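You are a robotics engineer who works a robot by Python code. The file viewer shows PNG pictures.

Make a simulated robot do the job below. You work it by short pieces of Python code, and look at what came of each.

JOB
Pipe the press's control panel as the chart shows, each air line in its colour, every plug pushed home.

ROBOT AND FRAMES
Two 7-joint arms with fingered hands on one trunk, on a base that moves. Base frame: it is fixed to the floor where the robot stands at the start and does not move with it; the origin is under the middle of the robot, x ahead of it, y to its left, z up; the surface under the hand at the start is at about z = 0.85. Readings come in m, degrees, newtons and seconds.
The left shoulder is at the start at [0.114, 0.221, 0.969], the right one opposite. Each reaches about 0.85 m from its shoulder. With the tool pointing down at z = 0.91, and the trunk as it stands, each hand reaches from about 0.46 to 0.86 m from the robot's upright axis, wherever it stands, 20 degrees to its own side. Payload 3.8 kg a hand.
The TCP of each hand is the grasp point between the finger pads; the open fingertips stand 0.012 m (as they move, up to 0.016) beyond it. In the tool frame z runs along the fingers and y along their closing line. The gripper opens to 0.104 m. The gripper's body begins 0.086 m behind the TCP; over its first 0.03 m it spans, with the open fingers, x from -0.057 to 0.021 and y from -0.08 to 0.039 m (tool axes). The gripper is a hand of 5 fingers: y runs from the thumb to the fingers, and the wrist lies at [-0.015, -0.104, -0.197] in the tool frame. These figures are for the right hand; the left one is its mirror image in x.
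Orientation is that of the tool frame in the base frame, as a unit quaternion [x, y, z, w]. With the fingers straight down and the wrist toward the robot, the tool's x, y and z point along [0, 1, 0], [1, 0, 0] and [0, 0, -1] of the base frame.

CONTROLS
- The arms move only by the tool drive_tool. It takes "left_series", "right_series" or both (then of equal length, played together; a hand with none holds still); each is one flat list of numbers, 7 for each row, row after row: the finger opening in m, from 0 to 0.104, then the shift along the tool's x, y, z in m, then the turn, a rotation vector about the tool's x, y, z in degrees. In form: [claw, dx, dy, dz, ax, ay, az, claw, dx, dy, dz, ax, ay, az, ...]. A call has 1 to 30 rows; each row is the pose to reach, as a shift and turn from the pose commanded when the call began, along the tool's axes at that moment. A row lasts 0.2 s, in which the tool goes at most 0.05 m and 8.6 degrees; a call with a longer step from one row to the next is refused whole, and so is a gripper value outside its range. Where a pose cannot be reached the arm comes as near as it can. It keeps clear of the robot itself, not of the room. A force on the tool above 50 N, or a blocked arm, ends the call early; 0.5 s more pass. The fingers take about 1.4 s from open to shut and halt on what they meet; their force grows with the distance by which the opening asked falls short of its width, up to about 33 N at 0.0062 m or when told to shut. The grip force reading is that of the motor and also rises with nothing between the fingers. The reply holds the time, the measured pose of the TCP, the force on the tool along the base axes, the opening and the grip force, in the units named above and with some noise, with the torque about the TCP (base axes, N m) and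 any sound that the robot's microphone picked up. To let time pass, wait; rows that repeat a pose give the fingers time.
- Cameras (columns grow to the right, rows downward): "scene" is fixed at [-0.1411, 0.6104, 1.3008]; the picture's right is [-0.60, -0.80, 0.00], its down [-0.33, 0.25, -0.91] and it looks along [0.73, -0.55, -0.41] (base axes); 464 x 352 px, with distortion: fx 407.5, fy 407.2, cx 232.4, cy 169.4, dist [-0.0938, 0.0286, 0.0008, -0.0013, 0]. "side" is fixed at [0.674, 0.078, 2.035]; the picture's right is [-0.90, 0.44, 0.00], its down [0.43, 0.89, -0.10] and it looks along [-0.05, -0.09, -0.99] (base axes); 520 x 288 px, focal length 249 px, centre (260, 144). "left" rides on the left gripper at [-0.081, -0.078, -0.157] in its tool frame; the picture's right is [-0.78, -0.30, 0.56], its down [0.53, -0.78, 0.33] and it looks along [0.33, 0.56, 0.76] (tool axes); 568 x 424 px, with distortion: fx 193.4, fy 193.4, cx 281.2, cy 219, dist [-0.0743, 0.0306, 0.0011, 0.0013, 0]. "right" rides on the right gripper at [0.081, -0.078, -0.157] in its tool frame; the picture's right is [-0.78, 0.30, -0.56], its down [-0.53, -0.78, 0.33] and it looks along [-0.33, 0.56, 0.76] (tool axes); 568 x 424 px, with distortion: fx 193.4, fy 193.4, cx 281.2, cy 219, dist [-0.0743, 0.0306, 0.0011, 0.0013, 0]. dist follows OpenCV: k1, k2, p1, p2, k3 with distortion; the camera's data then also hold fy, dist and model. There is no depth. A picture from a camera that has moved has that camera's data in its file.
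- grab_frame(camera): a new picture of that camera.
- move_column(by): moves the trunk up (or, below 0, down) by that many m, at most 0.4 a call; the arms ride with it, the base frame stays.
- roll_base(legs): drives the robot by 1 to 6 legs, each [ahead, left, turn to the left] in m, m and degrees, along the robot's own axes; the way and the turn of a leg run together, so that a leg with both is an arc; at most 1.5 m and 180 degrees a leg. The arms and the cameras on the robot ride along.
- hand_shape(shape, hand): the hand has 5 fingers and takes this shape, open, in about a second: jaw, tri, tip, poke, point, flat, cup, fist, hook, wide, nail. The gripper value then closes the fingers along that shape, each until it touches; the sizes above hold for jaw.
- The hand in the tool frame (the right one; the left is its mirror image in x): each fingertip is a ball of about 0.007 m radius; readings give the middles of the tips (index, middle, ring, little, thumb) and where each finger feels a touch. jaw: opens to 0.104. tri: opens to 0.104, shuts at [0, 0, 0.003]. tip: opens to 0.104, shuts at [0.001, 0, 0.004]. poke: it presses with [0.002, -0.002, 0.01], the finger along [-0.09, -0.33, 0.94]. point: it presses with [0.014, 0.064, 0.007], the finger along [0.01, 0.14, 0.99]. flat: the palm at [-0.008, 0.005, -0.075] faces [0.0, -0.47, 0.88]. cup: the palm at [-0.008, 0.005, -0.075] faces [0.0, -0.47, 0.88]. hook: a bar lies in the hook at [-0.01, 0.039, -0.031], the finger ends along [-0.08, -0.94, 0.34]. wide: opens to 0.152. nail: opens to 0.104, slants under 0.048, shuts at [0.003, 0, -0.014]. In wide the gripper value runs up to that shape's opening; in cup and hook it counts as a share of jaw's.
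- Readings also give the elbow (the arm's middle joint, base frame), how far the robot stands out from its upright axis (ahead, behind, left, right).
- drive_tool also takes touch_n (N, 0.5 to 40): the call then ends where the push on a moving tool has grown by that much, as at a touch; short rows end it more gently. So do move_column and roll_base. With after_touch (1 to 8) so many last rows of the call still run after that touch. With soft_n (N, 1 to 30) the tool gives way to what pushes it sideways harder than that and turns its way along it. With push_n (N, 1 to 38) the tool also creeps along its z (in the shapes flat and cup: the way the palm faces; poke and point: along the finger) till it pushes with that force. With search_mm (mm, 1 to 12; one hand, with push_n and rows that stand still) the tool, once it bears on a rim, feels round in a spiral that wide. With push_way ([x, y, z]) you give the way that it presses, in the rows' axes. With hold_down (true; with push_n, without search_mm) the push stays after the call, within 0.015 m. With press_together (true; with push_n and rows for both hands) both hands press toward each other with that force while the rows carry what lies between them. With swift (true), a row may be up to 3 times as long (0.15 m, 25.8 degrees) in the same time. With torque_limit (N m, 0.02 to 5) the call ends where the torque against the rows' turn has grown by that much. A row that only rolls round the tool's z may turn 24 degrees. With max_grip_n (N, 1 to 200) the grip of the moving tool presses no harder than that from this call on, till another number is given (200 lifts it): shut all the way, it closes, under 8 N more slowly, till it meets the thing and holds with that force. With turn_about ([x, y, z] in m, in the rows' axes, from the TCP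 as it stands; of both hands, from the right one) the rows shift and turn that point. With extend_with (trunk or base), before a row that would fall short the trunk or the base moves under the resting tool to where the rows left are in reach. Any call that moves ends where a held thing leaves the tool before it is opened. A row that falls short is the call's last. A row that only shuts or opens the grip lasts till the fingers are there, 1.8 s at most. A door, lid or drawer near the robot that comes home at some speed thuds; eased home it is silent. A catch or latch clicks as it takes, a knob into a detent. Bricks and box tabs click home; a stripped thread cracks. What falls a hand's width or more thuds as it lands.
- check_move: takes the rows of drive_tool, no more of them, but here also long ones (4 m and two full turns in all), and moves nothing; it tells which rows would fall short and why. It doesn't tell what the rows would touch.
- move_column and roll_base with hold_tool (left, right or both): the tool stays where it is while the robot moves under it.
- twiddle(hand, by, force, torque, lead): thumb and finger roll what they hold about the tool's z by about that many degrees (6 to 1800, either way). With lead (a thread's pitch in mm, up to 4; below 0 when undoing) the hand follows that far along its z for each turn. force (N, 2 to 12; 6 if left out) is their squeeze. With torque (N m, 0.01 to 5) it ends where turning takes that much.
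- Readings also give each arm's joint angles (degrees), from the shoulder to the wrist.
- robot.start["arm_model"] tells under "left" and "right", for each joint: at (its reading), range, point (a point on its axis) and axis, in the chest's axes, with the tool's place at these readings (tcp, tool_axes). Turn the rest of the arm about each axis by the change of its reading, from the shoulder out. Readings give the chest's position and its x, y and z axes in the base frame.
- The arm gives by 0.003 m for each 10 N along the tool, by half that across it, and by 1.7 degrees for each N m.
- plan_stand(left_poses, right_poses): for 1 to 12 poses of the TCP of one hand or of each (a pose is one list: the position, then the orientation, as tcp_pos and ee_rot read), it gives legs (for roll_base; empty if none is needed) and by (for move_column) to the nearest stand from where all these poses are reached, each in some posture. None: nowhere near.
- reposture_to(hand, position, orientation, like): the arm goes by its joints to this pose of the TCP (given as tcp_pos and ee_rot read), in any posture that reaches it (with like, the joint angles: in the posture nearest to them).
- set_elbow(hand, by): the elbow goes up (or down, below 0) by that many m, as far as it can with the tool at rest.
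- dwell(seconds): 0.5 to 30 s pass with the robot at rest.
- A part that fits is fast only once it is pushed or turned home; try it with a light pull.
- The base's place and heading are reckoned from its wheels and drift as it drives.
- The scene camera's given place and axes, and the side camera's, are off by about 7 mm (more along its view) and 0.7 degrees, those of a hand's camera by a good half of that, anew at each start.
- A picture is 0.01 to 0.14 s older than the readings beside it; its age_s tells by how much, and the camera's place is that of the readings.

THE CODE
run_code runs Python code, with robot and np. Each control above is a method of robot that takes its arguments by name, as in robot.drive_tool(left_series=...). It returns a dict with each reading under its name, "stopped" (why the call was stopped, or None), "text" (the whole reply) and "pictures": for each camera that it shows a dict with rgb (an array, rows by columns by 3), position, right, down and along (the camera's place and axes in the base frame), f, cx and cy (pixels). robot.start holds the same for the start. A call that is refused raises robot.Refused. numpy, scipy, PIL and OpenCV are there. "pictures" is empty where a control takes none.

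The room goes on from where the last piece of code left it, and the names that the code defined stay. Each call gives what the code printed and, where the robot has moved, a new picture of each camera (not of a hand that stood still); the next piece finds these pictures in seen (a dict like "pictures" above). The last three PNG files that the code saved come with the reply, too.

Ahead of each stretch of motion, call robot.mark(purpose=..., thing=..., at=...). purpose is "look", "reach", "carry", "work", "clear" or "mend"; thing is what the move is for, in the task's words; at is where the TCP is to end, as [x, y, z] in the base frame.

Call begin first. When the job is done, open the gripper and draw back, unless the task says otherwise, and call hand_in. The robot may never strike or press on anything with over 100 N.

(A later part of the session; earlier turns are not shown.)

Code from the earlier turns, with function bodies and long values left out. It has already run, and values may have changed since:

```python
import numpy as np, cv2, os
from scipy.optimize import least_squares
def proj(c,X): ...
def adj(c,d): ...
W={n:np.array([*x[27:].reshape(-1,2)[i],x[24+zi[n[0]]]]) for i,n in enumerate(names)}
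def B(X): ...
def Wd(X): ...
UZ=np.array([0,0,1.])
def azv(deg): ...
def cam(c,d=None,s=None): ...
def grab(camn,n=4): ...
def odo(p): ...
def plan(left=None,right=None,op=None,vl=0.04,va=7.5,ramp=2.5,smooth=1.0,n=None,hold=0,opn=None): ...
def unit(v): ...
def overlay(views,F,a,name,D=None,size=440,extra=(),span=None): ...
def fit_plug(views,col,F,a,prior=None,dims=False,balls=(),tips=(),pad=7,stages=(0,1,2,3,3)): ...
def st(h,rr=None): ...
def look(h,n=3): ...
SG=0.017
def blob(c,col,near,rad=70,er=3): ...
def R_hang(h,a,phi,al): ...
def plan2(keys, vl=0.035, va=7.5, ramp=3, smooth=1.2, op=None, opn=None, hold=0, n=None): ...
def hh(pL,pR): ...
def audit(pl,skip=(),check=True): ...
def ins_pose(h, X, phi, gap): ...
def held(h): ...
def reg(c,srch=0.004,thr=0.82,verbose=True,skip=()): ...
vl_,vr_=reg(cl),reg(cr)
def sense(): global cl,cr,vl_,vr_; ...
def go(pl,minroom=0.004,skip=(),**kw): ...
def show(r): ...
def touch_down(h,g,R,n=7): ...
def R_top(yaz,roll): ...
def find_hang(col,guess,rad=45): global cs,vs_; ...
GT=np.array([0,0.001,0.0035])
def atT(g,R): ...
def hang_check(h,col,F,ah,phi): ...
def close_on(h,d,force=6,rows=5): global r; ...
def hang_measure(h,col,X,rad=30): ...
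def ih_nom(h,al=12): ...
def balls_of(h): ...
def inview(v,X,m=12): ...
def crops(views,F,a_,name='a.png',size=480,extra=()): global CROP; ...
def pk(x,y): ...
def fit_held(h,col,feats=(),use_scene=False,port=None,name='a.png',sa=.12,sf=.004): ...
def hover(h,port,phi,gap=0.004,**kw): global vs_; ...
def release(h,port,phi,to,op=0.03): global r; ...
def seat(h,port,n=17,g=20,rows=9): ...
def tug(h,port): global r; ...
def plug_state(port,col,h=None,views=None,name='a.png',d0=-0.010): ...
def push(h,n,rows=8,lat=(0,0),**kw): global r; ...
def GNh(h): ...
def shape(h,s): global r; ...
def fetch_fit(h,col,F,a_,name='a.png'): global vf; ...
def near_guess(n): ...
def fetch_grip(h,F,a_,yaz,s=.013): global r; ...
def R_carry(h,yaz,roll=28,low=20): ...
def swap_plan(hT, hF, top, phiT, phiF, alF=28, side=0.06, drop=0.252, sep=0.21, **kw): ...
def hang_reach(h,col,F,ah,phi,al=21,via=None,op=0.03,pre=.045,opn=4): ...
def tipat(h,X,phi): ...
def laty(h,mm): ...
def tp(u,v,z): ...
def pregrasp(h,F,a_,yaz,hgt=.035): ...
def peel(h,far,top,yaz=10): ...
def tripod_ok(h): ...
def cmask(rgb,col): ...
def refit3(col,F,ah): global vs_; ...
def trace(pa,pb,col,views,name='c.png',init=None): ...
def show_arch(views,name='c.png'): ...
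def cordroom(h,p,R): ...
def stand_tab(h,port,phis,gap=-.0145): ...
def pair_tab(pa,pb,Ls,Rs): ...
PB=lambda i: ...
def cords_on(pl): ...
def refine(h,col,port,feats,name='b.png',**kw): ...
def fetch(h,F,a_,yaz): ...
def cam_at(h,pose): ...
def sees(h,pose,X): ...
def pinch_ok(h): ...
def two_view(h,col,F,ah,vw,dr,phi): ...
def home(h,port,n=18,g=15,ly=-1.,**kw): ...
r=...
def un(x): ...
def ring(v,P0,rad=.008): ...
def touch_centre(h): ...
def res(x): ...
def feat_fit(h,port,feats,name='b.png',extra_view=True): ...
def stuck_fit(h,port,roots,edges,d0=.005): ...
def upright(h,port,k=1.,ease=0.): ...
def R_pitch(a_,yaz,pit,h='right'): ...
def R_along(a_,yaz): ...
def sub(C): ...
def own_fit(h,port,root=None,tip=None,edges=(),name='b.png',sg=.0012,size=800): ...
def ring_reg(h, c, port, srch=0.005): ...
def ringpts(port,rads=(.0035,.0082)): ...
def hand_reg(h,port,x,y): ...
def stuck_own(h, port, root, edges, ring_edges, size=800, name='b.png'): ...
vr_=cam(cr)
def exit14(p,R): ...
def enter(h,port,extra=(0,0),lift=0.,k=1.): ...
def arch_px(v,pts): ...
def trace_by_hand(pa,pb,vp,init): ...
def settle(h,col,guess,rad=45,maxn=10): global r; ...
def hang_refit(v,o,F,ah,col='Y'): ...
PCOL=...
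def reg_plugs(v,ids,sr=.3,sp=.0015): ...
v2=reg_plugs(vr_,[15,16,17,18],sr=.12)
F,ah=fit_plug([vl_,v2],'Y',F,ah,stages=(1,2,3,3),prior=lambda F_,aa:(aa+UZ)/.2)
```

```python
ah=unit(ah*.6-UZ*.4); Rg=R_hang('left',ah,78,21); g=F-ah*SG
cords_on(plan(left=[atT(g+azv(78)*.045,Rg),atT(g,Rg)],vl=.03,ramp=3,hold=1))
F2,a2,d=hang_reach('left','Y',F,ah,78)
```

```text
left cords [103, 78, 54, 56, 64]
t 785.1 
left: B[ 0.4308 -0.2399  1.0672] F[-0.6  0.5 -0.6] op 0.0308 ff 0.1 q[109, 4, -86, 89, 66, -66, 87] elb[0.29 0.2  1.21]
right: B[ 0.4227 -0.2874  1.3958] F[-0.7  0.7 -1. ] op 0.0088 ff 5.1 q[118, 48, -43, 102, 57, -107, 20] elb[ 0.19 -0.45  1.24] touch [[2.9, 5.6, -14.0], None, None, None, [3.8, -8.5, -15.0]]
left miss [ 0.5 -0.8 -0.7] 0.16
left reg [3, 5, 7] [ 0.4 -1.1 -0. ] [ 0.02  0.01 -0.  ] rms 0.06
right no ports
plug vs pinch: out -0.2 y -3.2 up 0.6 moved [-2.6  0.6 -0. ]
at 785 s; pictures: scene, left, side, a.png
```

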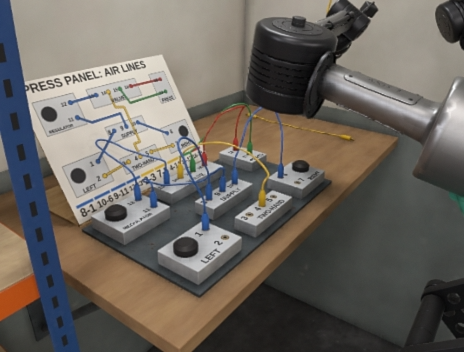

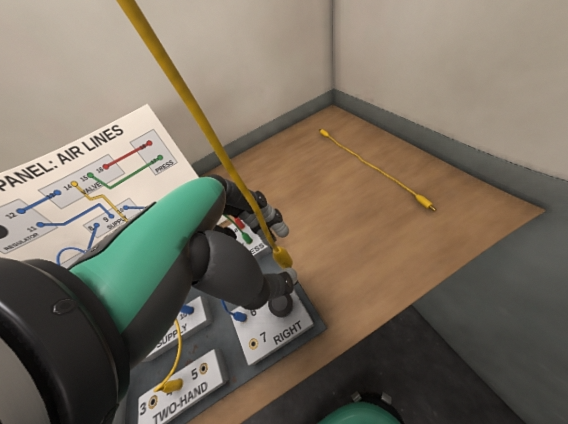

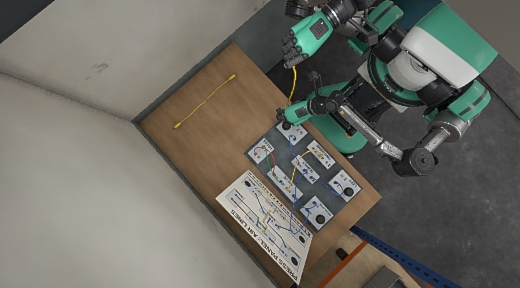

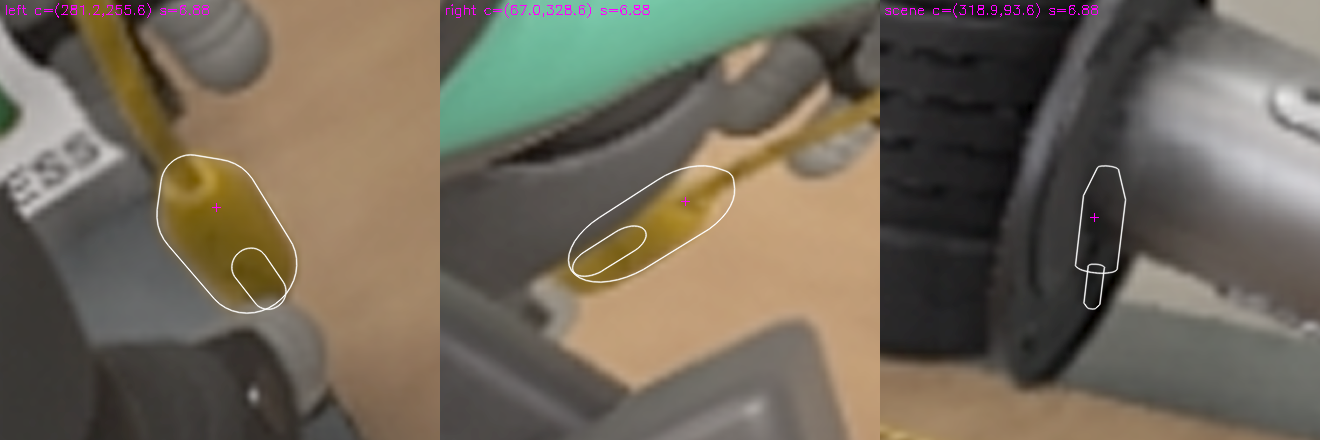

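```python
close_on('left',d+azv(78)*.001,rows=6); print(tripod_ok('left'),touch_centre('left')*1e3)
cl=look('left'); vl_=reg(cl); ih_nom('left'); crops([cam(cl)],*held('left'),'a.png',size=640)
```

```text
t 788.3 
left: B[ 0.4288 -0.237   1.0675] F[-0.3 -0.  -0.3] op 0.0069 ff 5.4 q[109, 5, -86, 90, 66, -66, 87] elb[0.29 0.2  1.21] touch [[-6.2, 4.6, 3.5], [3.6, 3.5, 5.7], None, None, [0.2, -8.0, 3.2]]
right: B[ 0.4229 -0.2873  1.3959] F[0.5 1.2 0.7] op 0.0088 ff 5.2 q[118, 48, -43, 102, 57, -107, 20] elb[ 0.19 -0.45  1.24] touch [[2.9, 5.9, -14.4], None, None, None, [3.2, -8.0, -14.9]]
tips [[-9.4, 8.7, 4.2], [8.0, 8.5, 4.5], [-0.3, -14.6, 3.0]]
True [-1.6324 -0.9669  4.1333]
left reg [3, 5, 7] [ 1.7 -1.9 -0.6] [ 0.04  0.03 -0.02] rms 0.03
at 788 s; pictures: scene, left, side, a.png
```

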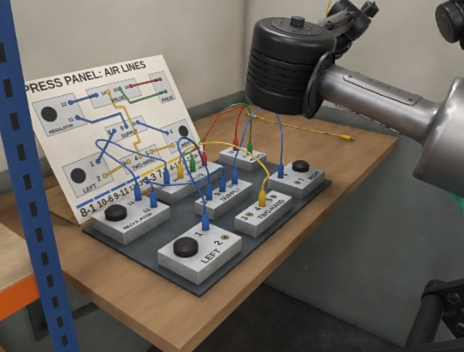

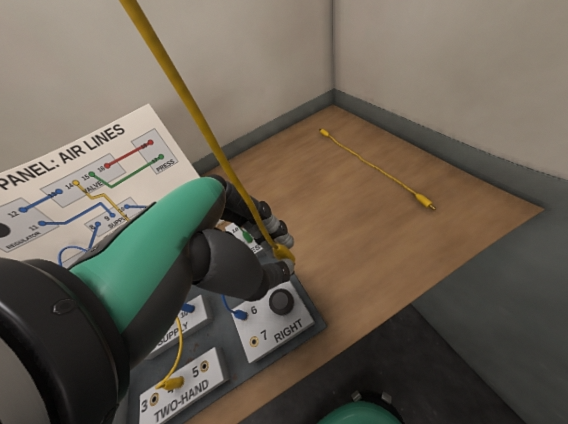

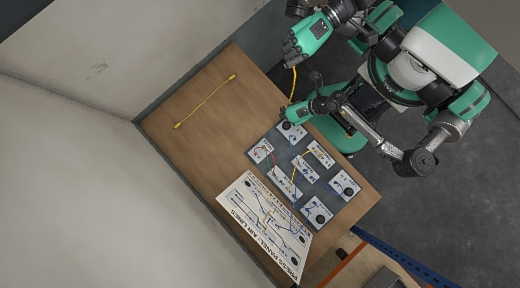

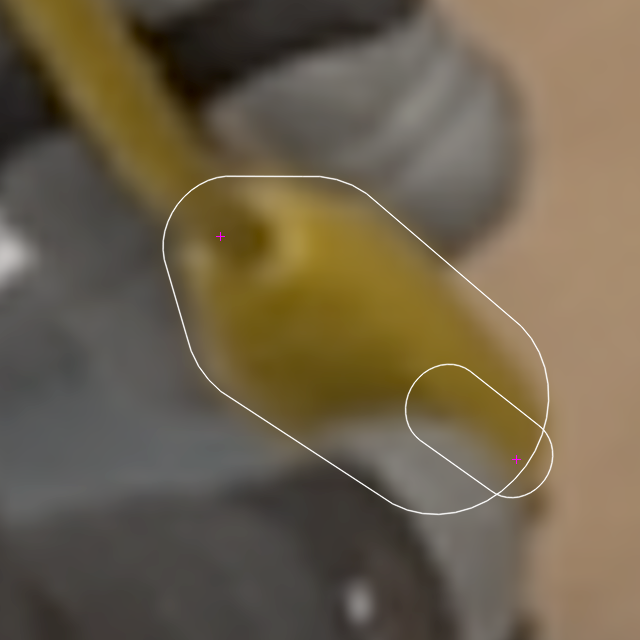

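```python
pl,e=swap_plan('left','right',[.44,-.155,1.345],80,-85,side=.05,drop=.258); audit(pl); cords_on(pl)
robot.mark(purpose='carry',thing='second yellow air line, to regrip its plug upright',at=odo(e))
go(pl); print(tripod_ok('left'),pinch_ok('right'))
```

```text
left {'wall': 435, 'rack': 377, 'bench': 218, 'blocks': 184, 'chart': 313, 'knob': 167, 'plugs': 171}
right {'wall': 261, 'rack': 567, 'bench': 221, 'blocks': 187, 'chart': 312, 'knob': 168, 'plugs': 155}
hands [127, 96, 89, 92, 103, 122, 90, 95]
left [28, 36, 43, 39, 30, 21]
right [25, 32, 36, 30, 24, 22]
rows 16 ['every row is in reach']
left cords [64, 80, 109, 143, 182, 221, 261, 289]
right cords [374, 346, 308, 268, 220, 164, 107, 69]
t 792.0 
left: B[ 0.4387 -0.155   1.347 ] F[ 1.  -0.  -0.7] op 0.0063 ff 4.4 q[131, 1, -68, 57, 89, -88, 59] elb[0.24 0.18 1.33] touch [[-5.0, 5.0, 3.8], [5.1, 4.3, 5.5], None, None, [0.8, -8.5, 3.6]]
right: B[ 0.4325 -0.1998  1.074 ] F[-0.7 -0.2  0.6] op 0.0088 ff 4.7 q[65, 70, -38, 121, 84, -69, 50] elb[ 0.11 -0.51  1.11] touch [[0.8, 5.3, -12.5], None, None, None, [2.4, -8.2, -15.9]]
left miss [-1.3 -0.   2. ] 0.15
right miss [ 1. -0.  1.] 0.57
True True
at 792 s; pictures: scene, right, left, side
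```

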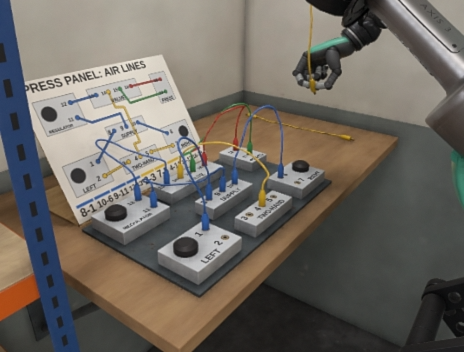

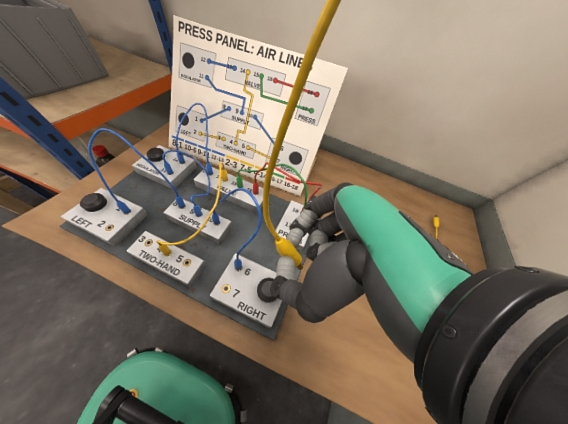

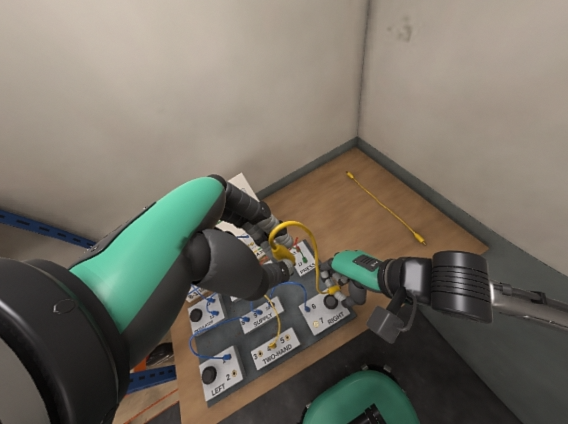

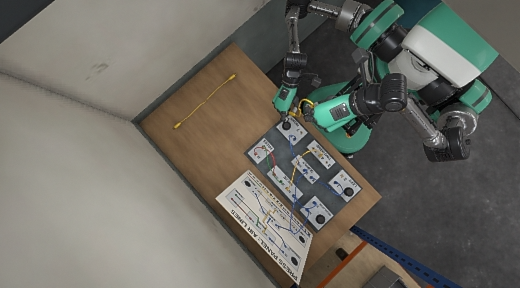

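```python
shape('right','tri'); guess=st('left')[0]+Wd([.005,-.04,-.284])
F,ah=hang_measure('right','Y',guess,rad=25); F,ah=refit3('Y',F,ah); print(tripod_ok('left'))
```

```text
settled after 3 [285.4 241.7] t 796.2
left reg [7] [ 0.7 -1.6 -0. ] [ 0.06  0.03 -0.02] rms 0.07
right reg [7] [-0.5 -0.8 -0.2] [-0.02  0.01 -0.01] rms 0.03
blob [ 0.4438 -0.1991  1.0817] score 0.7
face [ 0.4468 -0.2     1.0612] [ 0.0255 -0.0799 -0.9965]
face [ 0.4449 -0.2002  1.066 ] [ 0.0515 -0.0779 -0.9956]
True
at 803 s; pictures: scene, right, side, b.png
```

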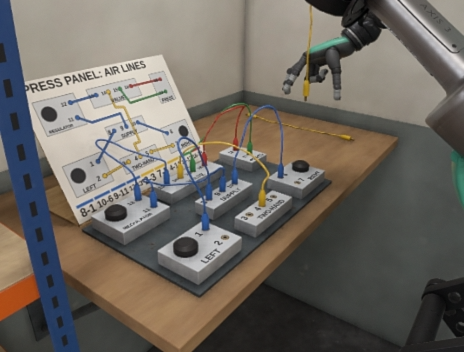

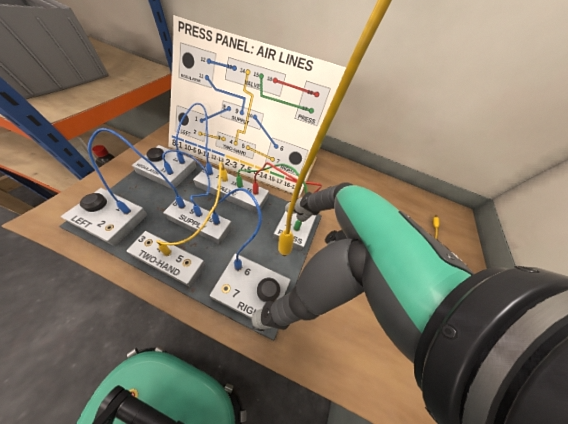

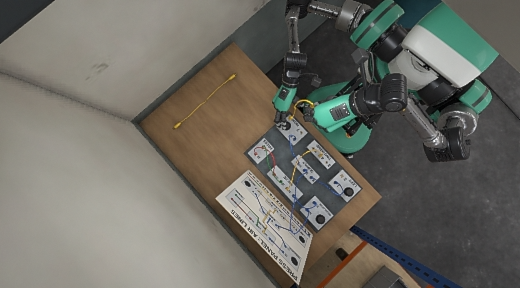

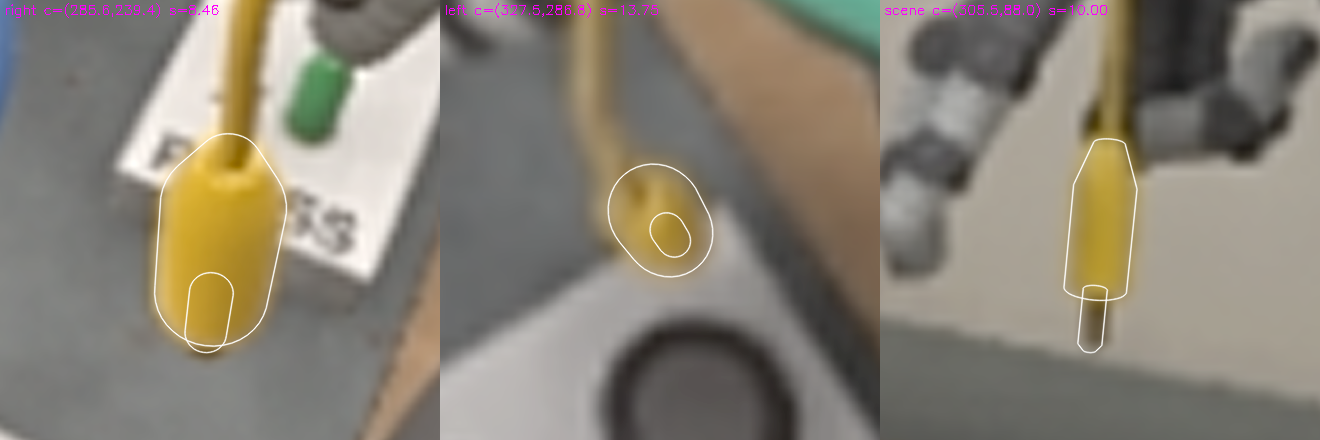

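```python
ah=unit(ah*.6-UZ*.4); F2,a2,d=hang_reach('right','Y',F,ah,-85,pre=.006,opn=5); print(GT)
```

```text
t 805.8 
left: B[ 0.4412 -0.1571  1.3459] F[0.1 0.8 0.5] op 0.0073 ff 4.1 q[131, 1, -68, 57, 89, -88, 60] elb[0.24 0.18 1.33] touch [[-5.0, 4.5, 3.0], [4.6, 4.2, 5.5], None, None, [-0.4, -7.7, 2.9]]
right: B[ 0.4431 -0.2003  1.0854] F[0.4 0.5 0.4] op 0.0298 ff 0.0 q[72, 64, -41, 120, 76, -79, 51] elb[ 0.14 -0.5   1.11]
right miss [-0.2  0.3 -0.9] 0.61
left reg [7] [ 0.7 -1.7 -0. ] [ 0.06  0.03 -0.02] rms 0.07
right reg [2, 3, 5, 7] [-1.2 -1.3  0.2] [-0.01 -0.03 -0.05] rms 0.05
plug vs pinch: out 1.3 y 0.1 up 0.4 moved [ 0.   1.8 -0. ]
[0.     0.001  0.0035]
at 806 s; pictures: scene, right, side, a.png
```

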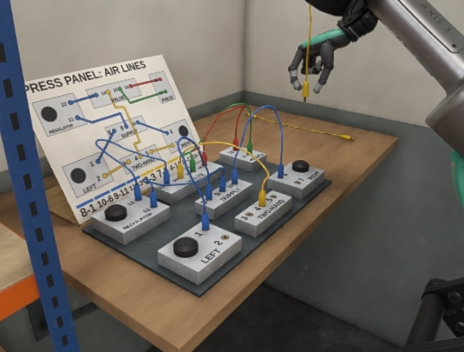

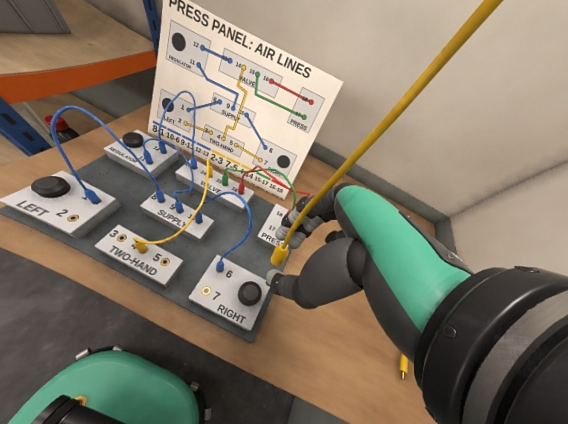

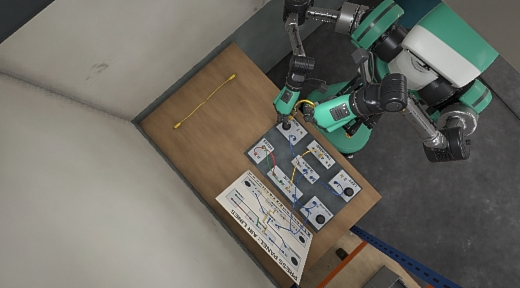

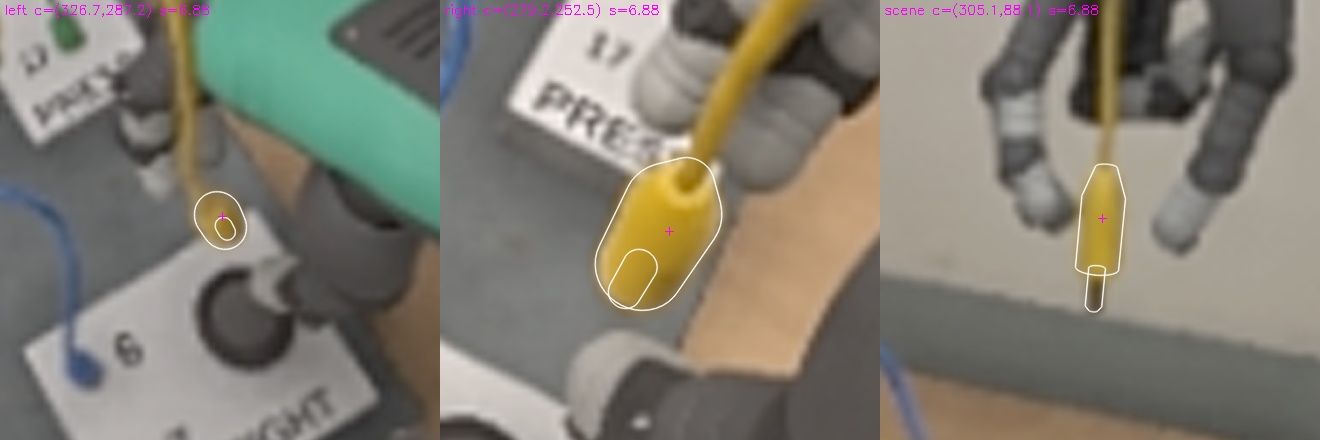

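```python
close_on('right',d-azv(-85)*.0008,rows=6); print(tripod_ok('right'),touch_centre('right')*1e3); ih_nom('right')
stand_tab('left',2,[30,40,50,60,70,80,90]); stand_tab('right',3,[-30,-40,-50,-60,-70,-80,-90])
pair_tab(2,3,[40,50,60,70,80],[-40,-50,-60,-70,-80])
```

```text
t 809.0 
left: B[ 0.4412 -0.1571  1.3459] F[ 0.6  0.2 -0.6] op 0.006 ff 4.6 q[131, 1, -68, 57, 89, -88, 60] elb[0.24 0.18 1.33] touch [[-5.1, 4.6, 2.6], [4.7, 4.0, 4.6], None, None, [0.4, -7.9, 3.0]]
right: B[ 0.4429 -0.1978  1.0851] F[-0.4 -0.3  0.7] op 0.0059 ff 6.0 q[72, 64, -41, 120, 76, -79, 51] elb[ 0.14 -0.49  1.11] touch [[6.2, 7.5, 2.8], [-4.4, 6.1, 7.6], None, None, [0.8, -4.4, 3.0]]
tips [[8.3, 11.7, 4.6], [-9.0, 8.8, 3.3], [0.2, -11.1, 3.1]]
True [1.405  2.5179 4.4667]
left 2 30 {'blocks': 22, 'knob': 30, 'plugs': 4} cord -13 joint 37 [ 55.  59. -48. 106.  95. -69. -21.]
left 2 40 {'blocks': 22, 'knob': 34, 'plugs': 3} cord -13 joint 32 [ 53.  62. -47. 111.  90. -64.  -9.]
left 2 50 {'blocks': 22, 'knob': 34, 'plugs': 5} cord -5 joint 27 [ 51.  65. -47. 116.  83. -59.   5.]
left 2 60 {'blocks': 22, 'knob': 31, 'plugs': 3} cord -1 joint 23 [ 52.  68. -50. 121.  74. -57.  21.]
left 2 70 {'blocks': 22, 'knob': 28, 'plugs': 4} cord 0 joint 19 [ 56.  70. -56. 125.  65. -56.  37.]
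left 2 80 {'blocks': 22, 'knob': 27, 'plugs': 7} cord 2 joint 15 [ 64.  71. -65. 128.  56. -58.  55.]
left 2 90 {'blocks': 22, 'knob': 25, 'plugs': 9} cord 2 joint 13 [ 75.  70. -77. 131.  49. -62.  71.]
right 3 -30 {'blocks': 22, 'plugs': 7} cord 5 joint 47 [ 94.  30. -95.  97.  93. -45.   9.]
right 3 -40 {'blocks': 22, 'plugs': 10} cord 10 joint 42 [ 101.   30. -103.  102.   85.  -40.   29.]
right 3 -50 {'blocks': 22, 'plugs': 14} cord 16 joint 38 [ 103.   30. -106.  106.   73.  -41.   50.]
right 3 -60 {'blocks': 22, 'plugs': 18} cord 18 joint 35 [ 106.   29. -108.  109.   63.  -45.   69.]
right 3 -70 {'blocks': 22, 'plugs': 15} cord 11 joint 33 [ 108.   26. -110.  111.   57.  -50.   85.]
right 3 -80 {'blocks': 22, 'plugs': 12} cord 6 joint 32 [ 110.   23. -111.  112.   54.  -57.   99.]
right 3 -90 {'blocks': 22, 'plugs': 10} cord 4 joint 32 [ 111.   20. -112.  112.   54.  -64.  110.]
40 [28, 33, 38, 44, 49]
50 [32, 36, 42, 47, 33]
60 [36, 41, 46, 32, 16]
70 [42, 46, 32, 14, -1]
80 [47, 32, 14, -2, -18]
at 809 s; pictures: scene, right, side
```

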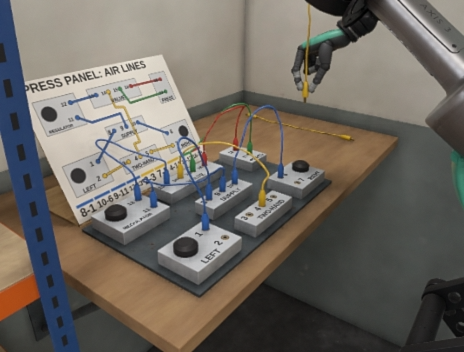

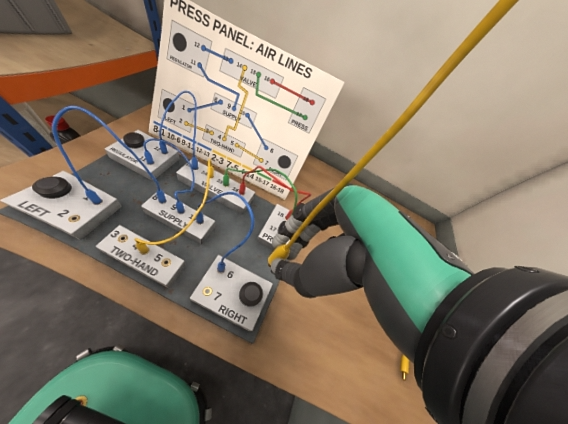

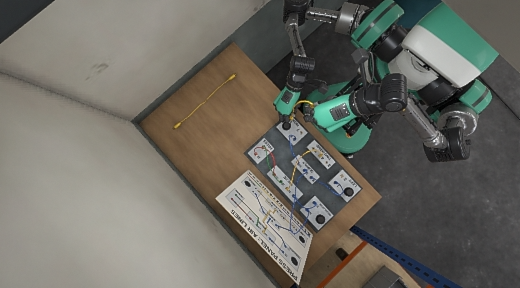

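```python
keys=[{'left':tipat('left',[.42,-.04,1.27],76),'right':tipat('right',[.415,-.15,1.06],-78)},
{'left':tipat('left',[.395,.09,1.15],66),'right':tipat('right',[.40,-.05,1.04],-64)},
{'left':tipat('left',[.39,.145,1.03],60),'right':tipat('right',[.41,.035,.99],-55)},
{'left':tipat('left',PB(2)+[-.012,.005,.04],60),'right':tipat('right',PB(3)+[0,0,.025],-55)}]
pl=plan2(keys,vl=.03,ramp=4,hold=1); audit(pl); cords_on(pl)
print(sees('left',keys[-1]['left'],W['p3']+UZ*.02),sees('right',keys[-1]['right'],W['p2']+UZ*.04))
```

```text
left {'wall': 452, 'rack': 160, 'bench': 111, 'blocks': 77, 'chart': 279, 'knob': 78, 'plugs': 50}
right {'wall': 354, 'rack': 301, 'bench': 96, 'blocks': 62, 'chart': 251, 'knob': 130, 'plugs': 33}
hands [79, 77, 82, 92, 105, 120, 110, 89, 71, 61, 54, 52]
span [263, 255, 242, 228, 208, 190, 171, 146, 124, 109, 100, 98]
left [29, 30, 33, 33, 24, 19, 19, 19]
right [22, 21, 21, 23, 27, 32, 35, 35]
rows 24 ['every row is in reach']
left cords [292, 282, 269, 258, 247, 207, 167, 125, 82, 44, 20, 17]
right cords [67, 66, 68, 73, 74, 75, 77, 84, 84, 56, 35, 32]
(array([331., 196.]), 'el 56 az 139 dist 0.26') (array([223., 192.]), 'el 56 az -129 dist 0.23')
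at 809 s; pictures: scene, side
```

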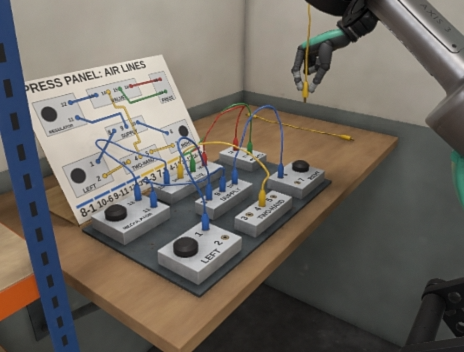

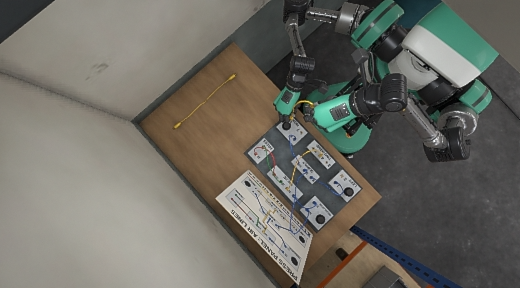

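```python
robot.mark(purpose='carry',thing='yellow air line to ports 3 and 2',at=odo(keys[-1]['right'][0]))
go(pl,max_grip_n=9,quiet=True); show(r)
sense(); vs_=cam(grab('scene',4))
fit_held('left','Y',port=2,name='b.png'); fit_held('right','Y',port=3,name='a.png')
print(tripod_ok('right'),tripod_ok('left'),touch_centre('right')*1e3,touch_centre('left')*1e3)
```

```text
t 814.0 
left: B[0.4006 0.1528 0.9622] F[-0.5  0.5  0.8] op 0.0055 ff 9.4 q[82, 75, -74, 124, 86, -54, 22] elb[0.1  0.48 1.13] touch [[-6.0, 3.8, 3.0], [5.0, 3.3, 5.8], None, None, [0.3, -7.2, 3.2]]
right: B[0.4206 0.0492 0.9469] F[0.9 0.5 0.5] op 0.004 ff 9.2 q[72, 27, -65, 108, 56, -72, 42] elb[ 0.25 -0.35  1.04] touch [[7.5, 7.8, 2.8], [-4.7, 5.1, 5.7], None, None, [0.8, -4.7, 4.4]]
left reg [3, 5, 7] [-0.3 -1.4  0.1] [ 0.01  0.01 -0.01] rms 0.04
right reg [2, 5, 7] [-2.5  0.1  0.2] [-0.01 -0.02 -0.02] rms 0.05
left grip pt [-1.9  0.4  2.8] dir in tool [ 0.204 -0.053  0.977] world [-0.053  0.02  -0.998] tip-port [-15.8   6.8  41.3] []
right grip pt [1.  0.8 4.7] dir in tool [-0.232 -0.025  0.973] world [-0.006 -0.037 -0.999] tip-port [-2.  -1.4 25. ] []
True True [2.0297 2.6368 4.3   ] [-0.6487 -0.432   4.    ]
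at 814 s; pictures: scene, right, left, side, b.png, a.png
```

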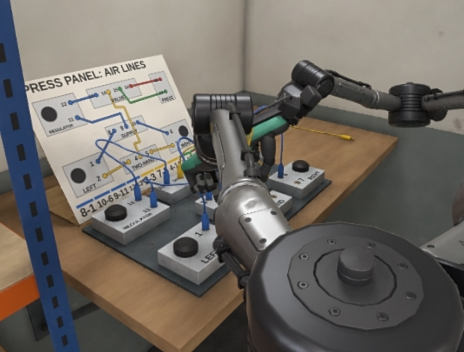

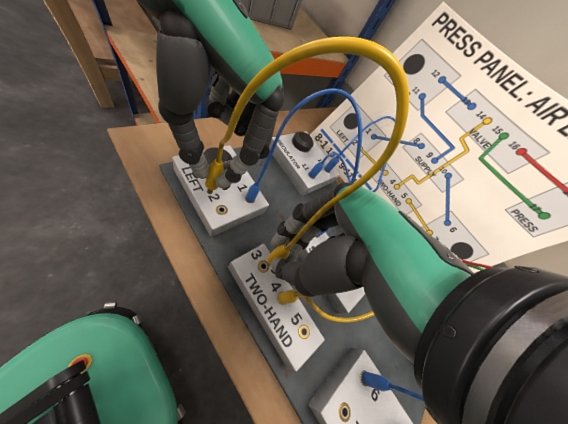

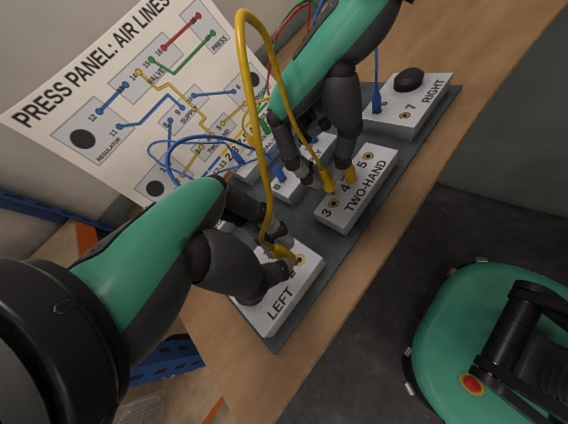

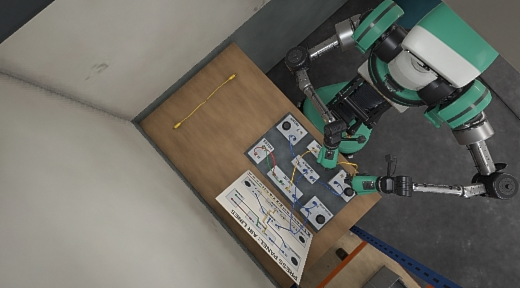

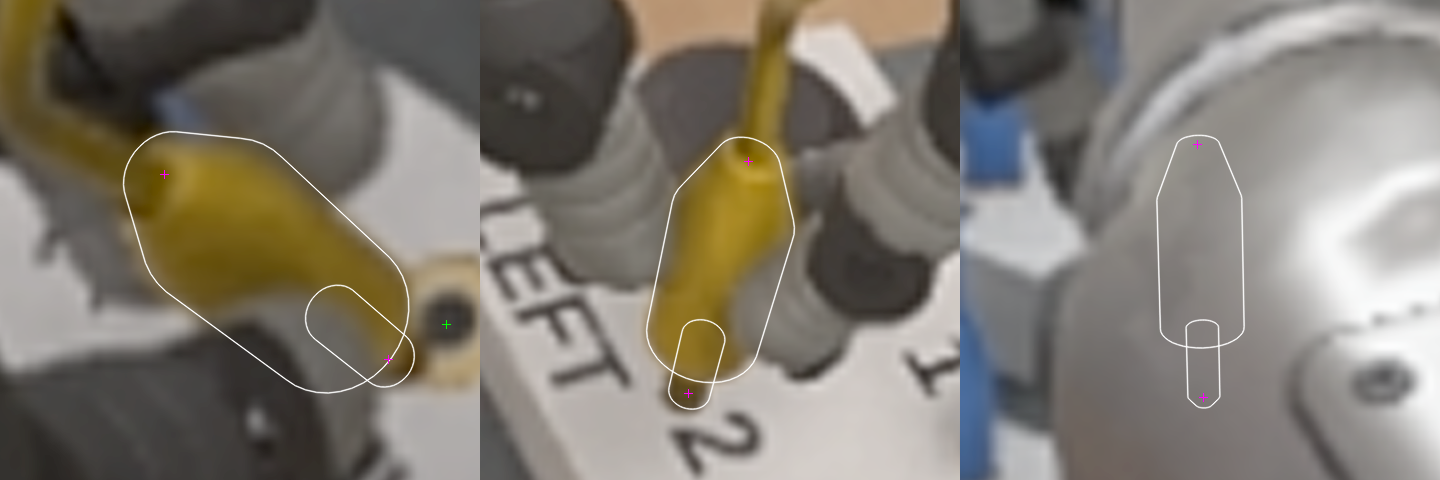

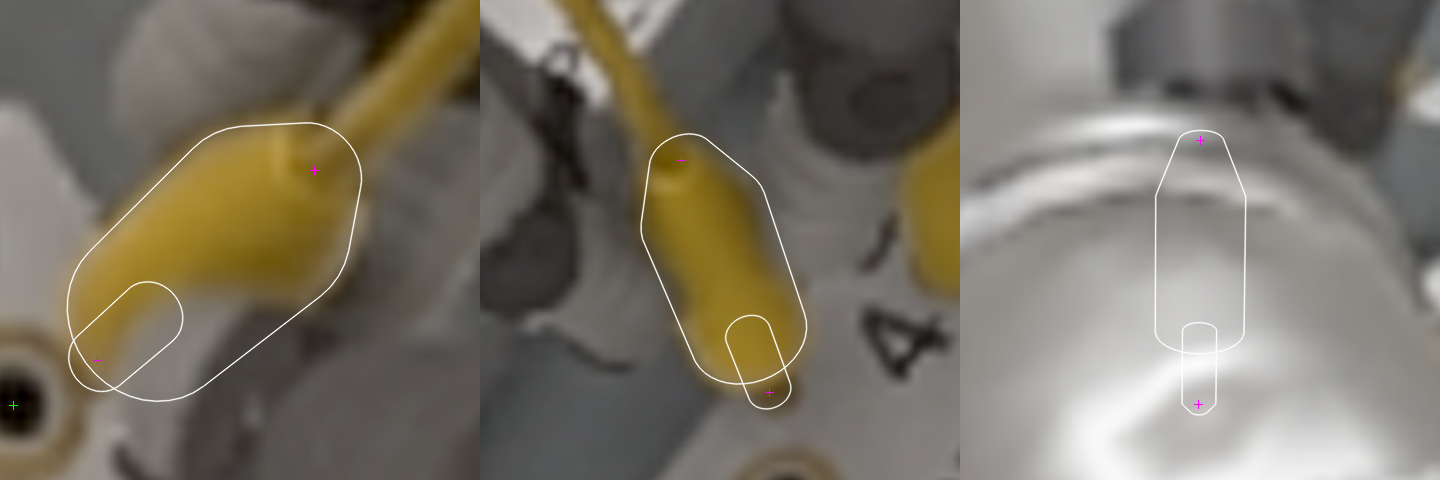

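```python
own_fit('right',3,root=[(314,160),(668,160)],tip=[(775,395)],edges=[(200,135),(110,215),(64,300),(360,240),(807,325),(690,360)],size=480)
hover('right',3,-55,gap=.004)
crops([vr_,vl_],*held('right'),'a.png',size=640,extra=[W['p3']])
```

```text
right grip pt [1.2 1.4 4.7] dir [-0.214 -0.057  0.975] world [-0.043 -0.04  -0.998] tip-port [-2.7 -1.1 25.1] sd [0.319 0.159 0.63  0.01  0.012] [ 1.4 -0.7  0.6  0.1 -0.6  0.2 -0.1  1.2 -0.2  1.9  0.5  0.6  0.2  1.2 -0.1  0.1  0.1  0.   0.1  0.2]
right room {'plugs': 21}
t 815.4 
left: B[0.3991 0.1511 0.9617] F[ 0.4  1.3 -0.5] op 0.0055 ff 8.9 q[83, 75, -74, 124, 86, -55, 22] elb[0.1  0.48 1.13] touch [[-5.6, 4.1, 3.9], [4.8, 4.6, 6.0], None, None, [0.2, -7.7, 3.4]]
right: B[0.42   0.05   0.9256] F[-0.4 -0.7 -0.7] op 0.004 ff 8.7 q[69, 29, -67, 110, 52, -67, 43] elb[ 0.24 -0.36  1.04] touch [[7.8, 8.3, 3.0], [-5.0, 5.1, 4.8], None, None, [1.2, -4.9, 4.1]]
left reg [5, 7] [-0.4 -1.3  0.3] [ 0.01  0.01 -0.01] rms 0.05
right reg [2, 5] [-2.1 -0.7 -0.1] [-0.02 -0.02 -0.05] rms 0.09
tip-port [-1.1 -0.9  4.6]
at 815 s; pictures: scene, right, side, b.png, a.png
```

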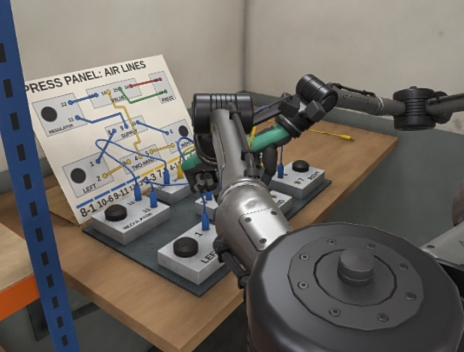

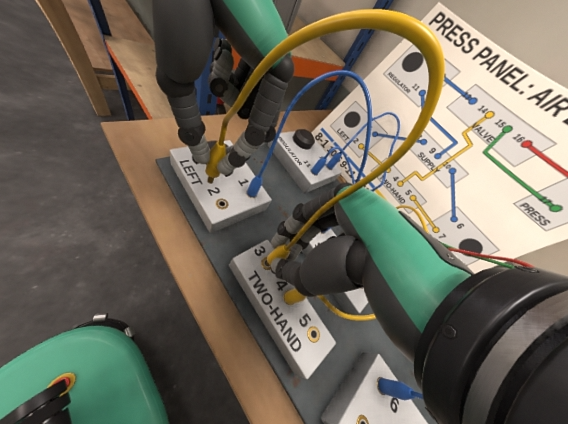

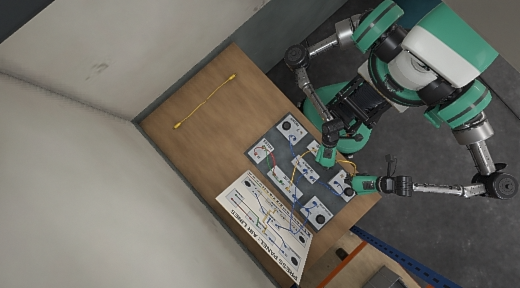

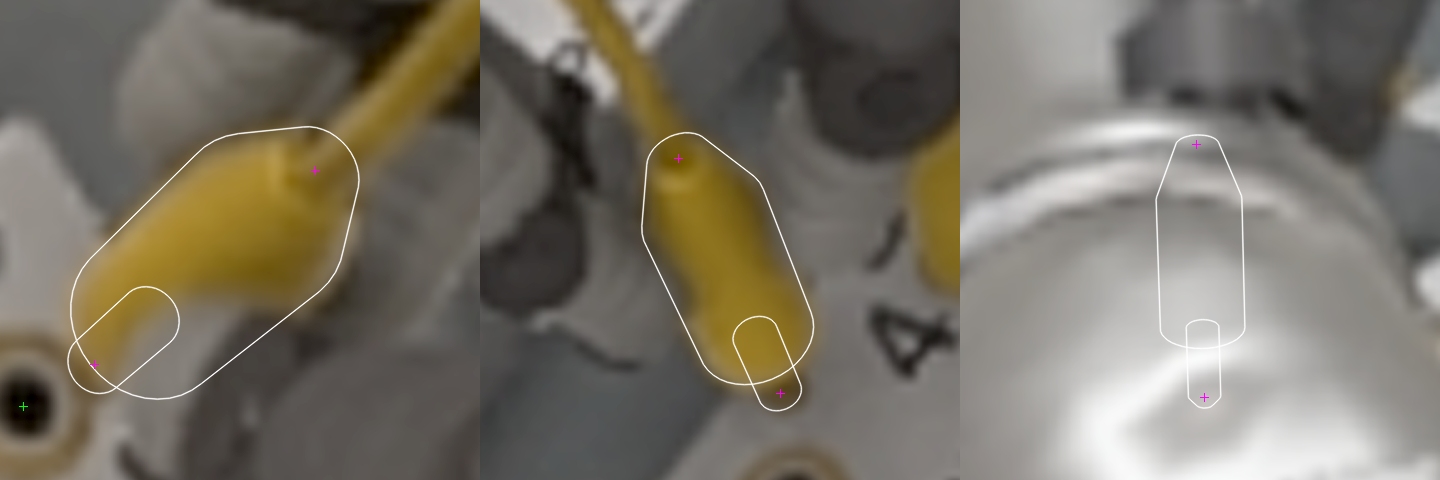

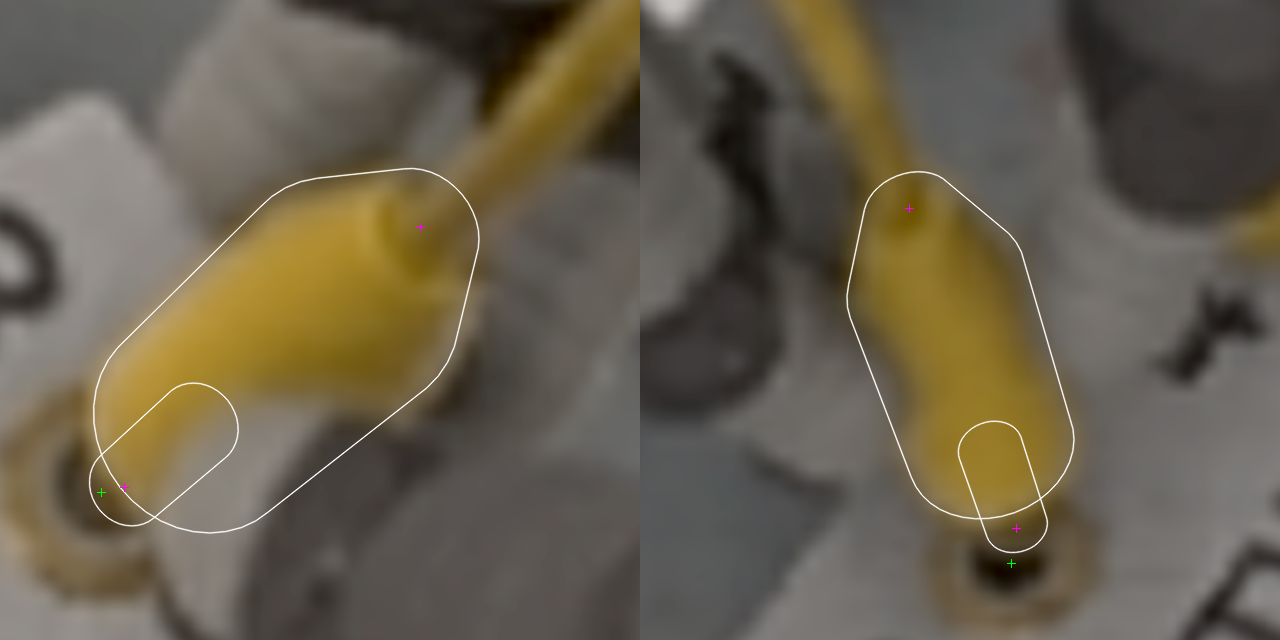

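```python
ok3=home('right',3,n=19,g=15,extra=(-.3,0)); print(ok3)
sense(); crops([vr_,vl_],W['p3']+UZ*.001,-UZ,'a.png',size=640)
```

```text
entered [ 0.1 -1.5 -7.4] [ 1.  -1.5  4. ]  0.0043 [[6.0, 9.2, 3.5], [-4.7, 4.3, 9.2], None, None, [1.2, -4.8, 3.8]]
t 820.1 
left: B[0.3969 0.1493 0.9606] F[0.4 0.3 0.9] op 0.0055 ff 6.8 q[82, 75, -74, 124, 86, -54, 22] elb[0.1  0.48 1.13] touch [[-5.7, 3.7, 4.3], [4.9, 2.8, 4.8], None, None, [-0.8, -8.1, 3.3]]
right: B[0.4223 0.0489 0.9038] F[ 1.  -3.4 16.5] op 0.0068 ff 14.4 q[66, 30, -68, 110, 49, -64, 43] elb[ 0.24 -0.36  1.02] touch [[6.6, 9.2, 3.4], [-5.1, 2.7, 9.1], None, None, [0.6, -4.0, 2.7]]
EXTRA ['heard: snap']
depth [  1.9  -0.4 -18. ]
tug [ 1.1 -2.5 -4.3] [  1.2  -2.6 -14.9] 0.0034 []
True
left reg [7] [ 0.2 -0.4  0.6] [ 0.02  0.   -0.01] rms 0.02
right reg [2, 5] [-1.8 -0.1  0.3] [-0.01 -0.02 -0.05] rms 0.09
at 822 s; pictures: scene, right, side, a.png
```

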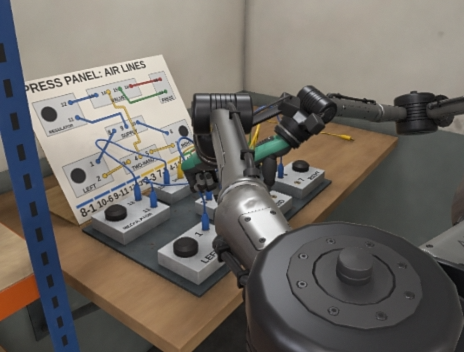

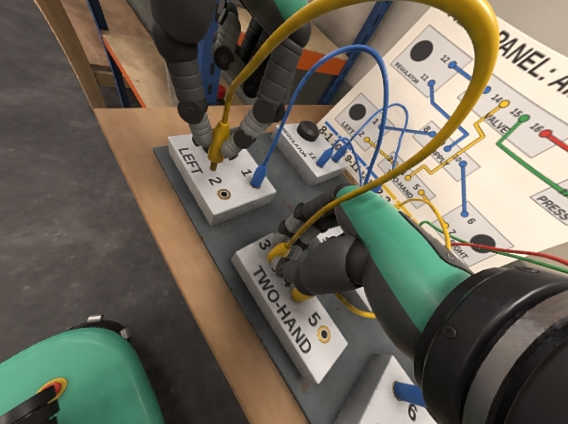

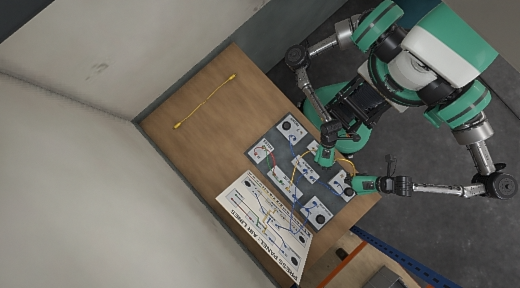

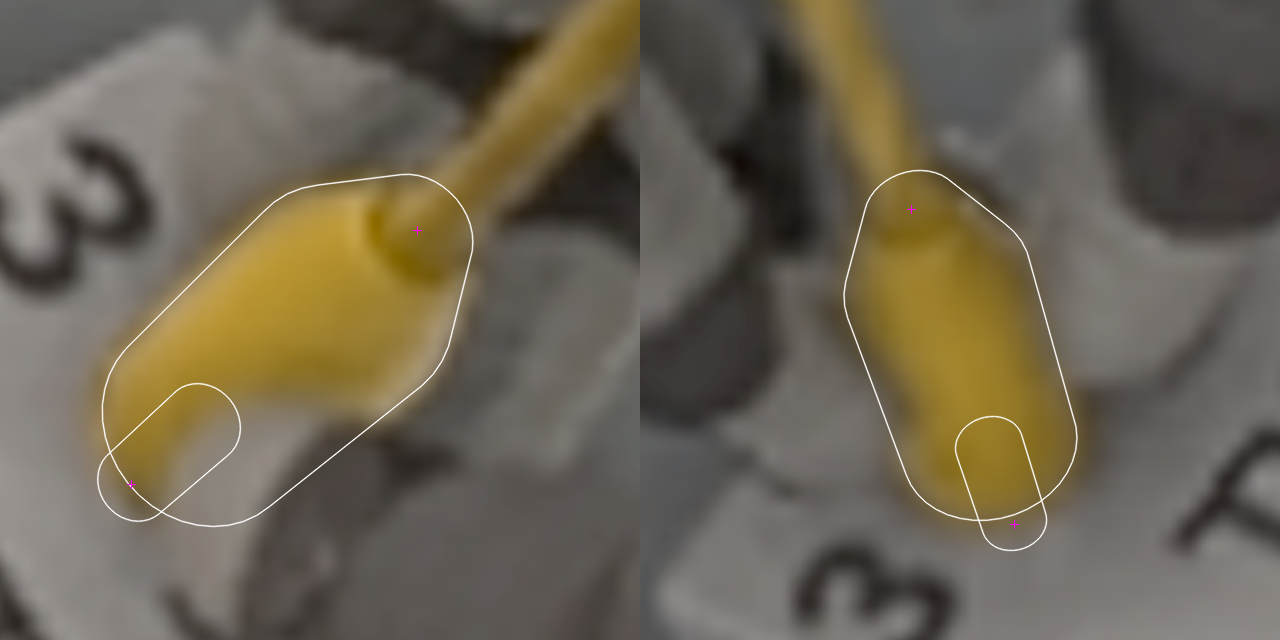

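```python
w=release('right',3,-55,st('right'),op=.024); show(r)
sense(); vs_=cam(grab('scene',2)); fit_held('left','Y',port=2,name='b.png'); crops([vl_,vr_],*held('left'),'a.png',size=640,extra=[W['p2']])
for phi in (60,66,72): po=ins_pose('left',W['p2'],phi,-.0145); print(phi,int(hh(po,st('right'))*1e3))
stand_tab('left',2,[60,66,72,78])
```

```text
released 0.0256 None
t 824.4 
left: B[0.3993 0.1507 0.9606] F[0.3 0.3 0.4] op 0.0046 ff 6.3 q[82, 75, -74, 124, 86, -55, 22] elb[0.1  0.48 1.13] touch [[-6.4, 4.0, 2.7], [5.2, 3.7, 5.9], None, None, [0.0, -8.0, 2.8]]
right: B[0.4186 0.0474 0.9063] F[-0.2 -0.4  0.5] op 0.0256 ff 0.0 q[67, 30, -68, 110, 49, -65, 43] elb[ 0.24 -0.36  1.02]
left reg [7] [ 0.4 -0.6  1. ] [ 0.03  0.   -0.02] rms 0.03
right reg [2, 5] [-2.1 -0.6  0.6] [-0.01 -0.02 -0.06] rms 0.1
left grip pt [-2.3  0.6  4.1] dir in tool [ 0.167 -0.05   0.985] world [-0.065 -0.015 -0.998] tip-port [-16.3   5.8  41.4] []
60 46
66 49
72 39
left 2 60 {'blocks': 20, 'knob': 33, 'plugs': 5} cord -1 joint 20 [ 52.  69. -51. 123.  70. -54.  23.]
left 2 66 {'blocks': 20, 'knob': 32, 'plugs': 5} cord -1 joint 18 [ 55.  70. -55. 125.  64. -54.  33.]
left 2 72 {'blocks': 20, 'knob': 31, 'plugs': 6} cord 0 joint 16 [ 60.  71. -61. 128.  58. -54.  44.]
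left 2 78 {'blocks': 20, 'knob': 30, 'plugs': 8} cord 3 joint 14 [ 66.  72. -68. 129.  52. -56.  55.]
at 824 s; pictures: scene, right, side, b.png, a.png
```

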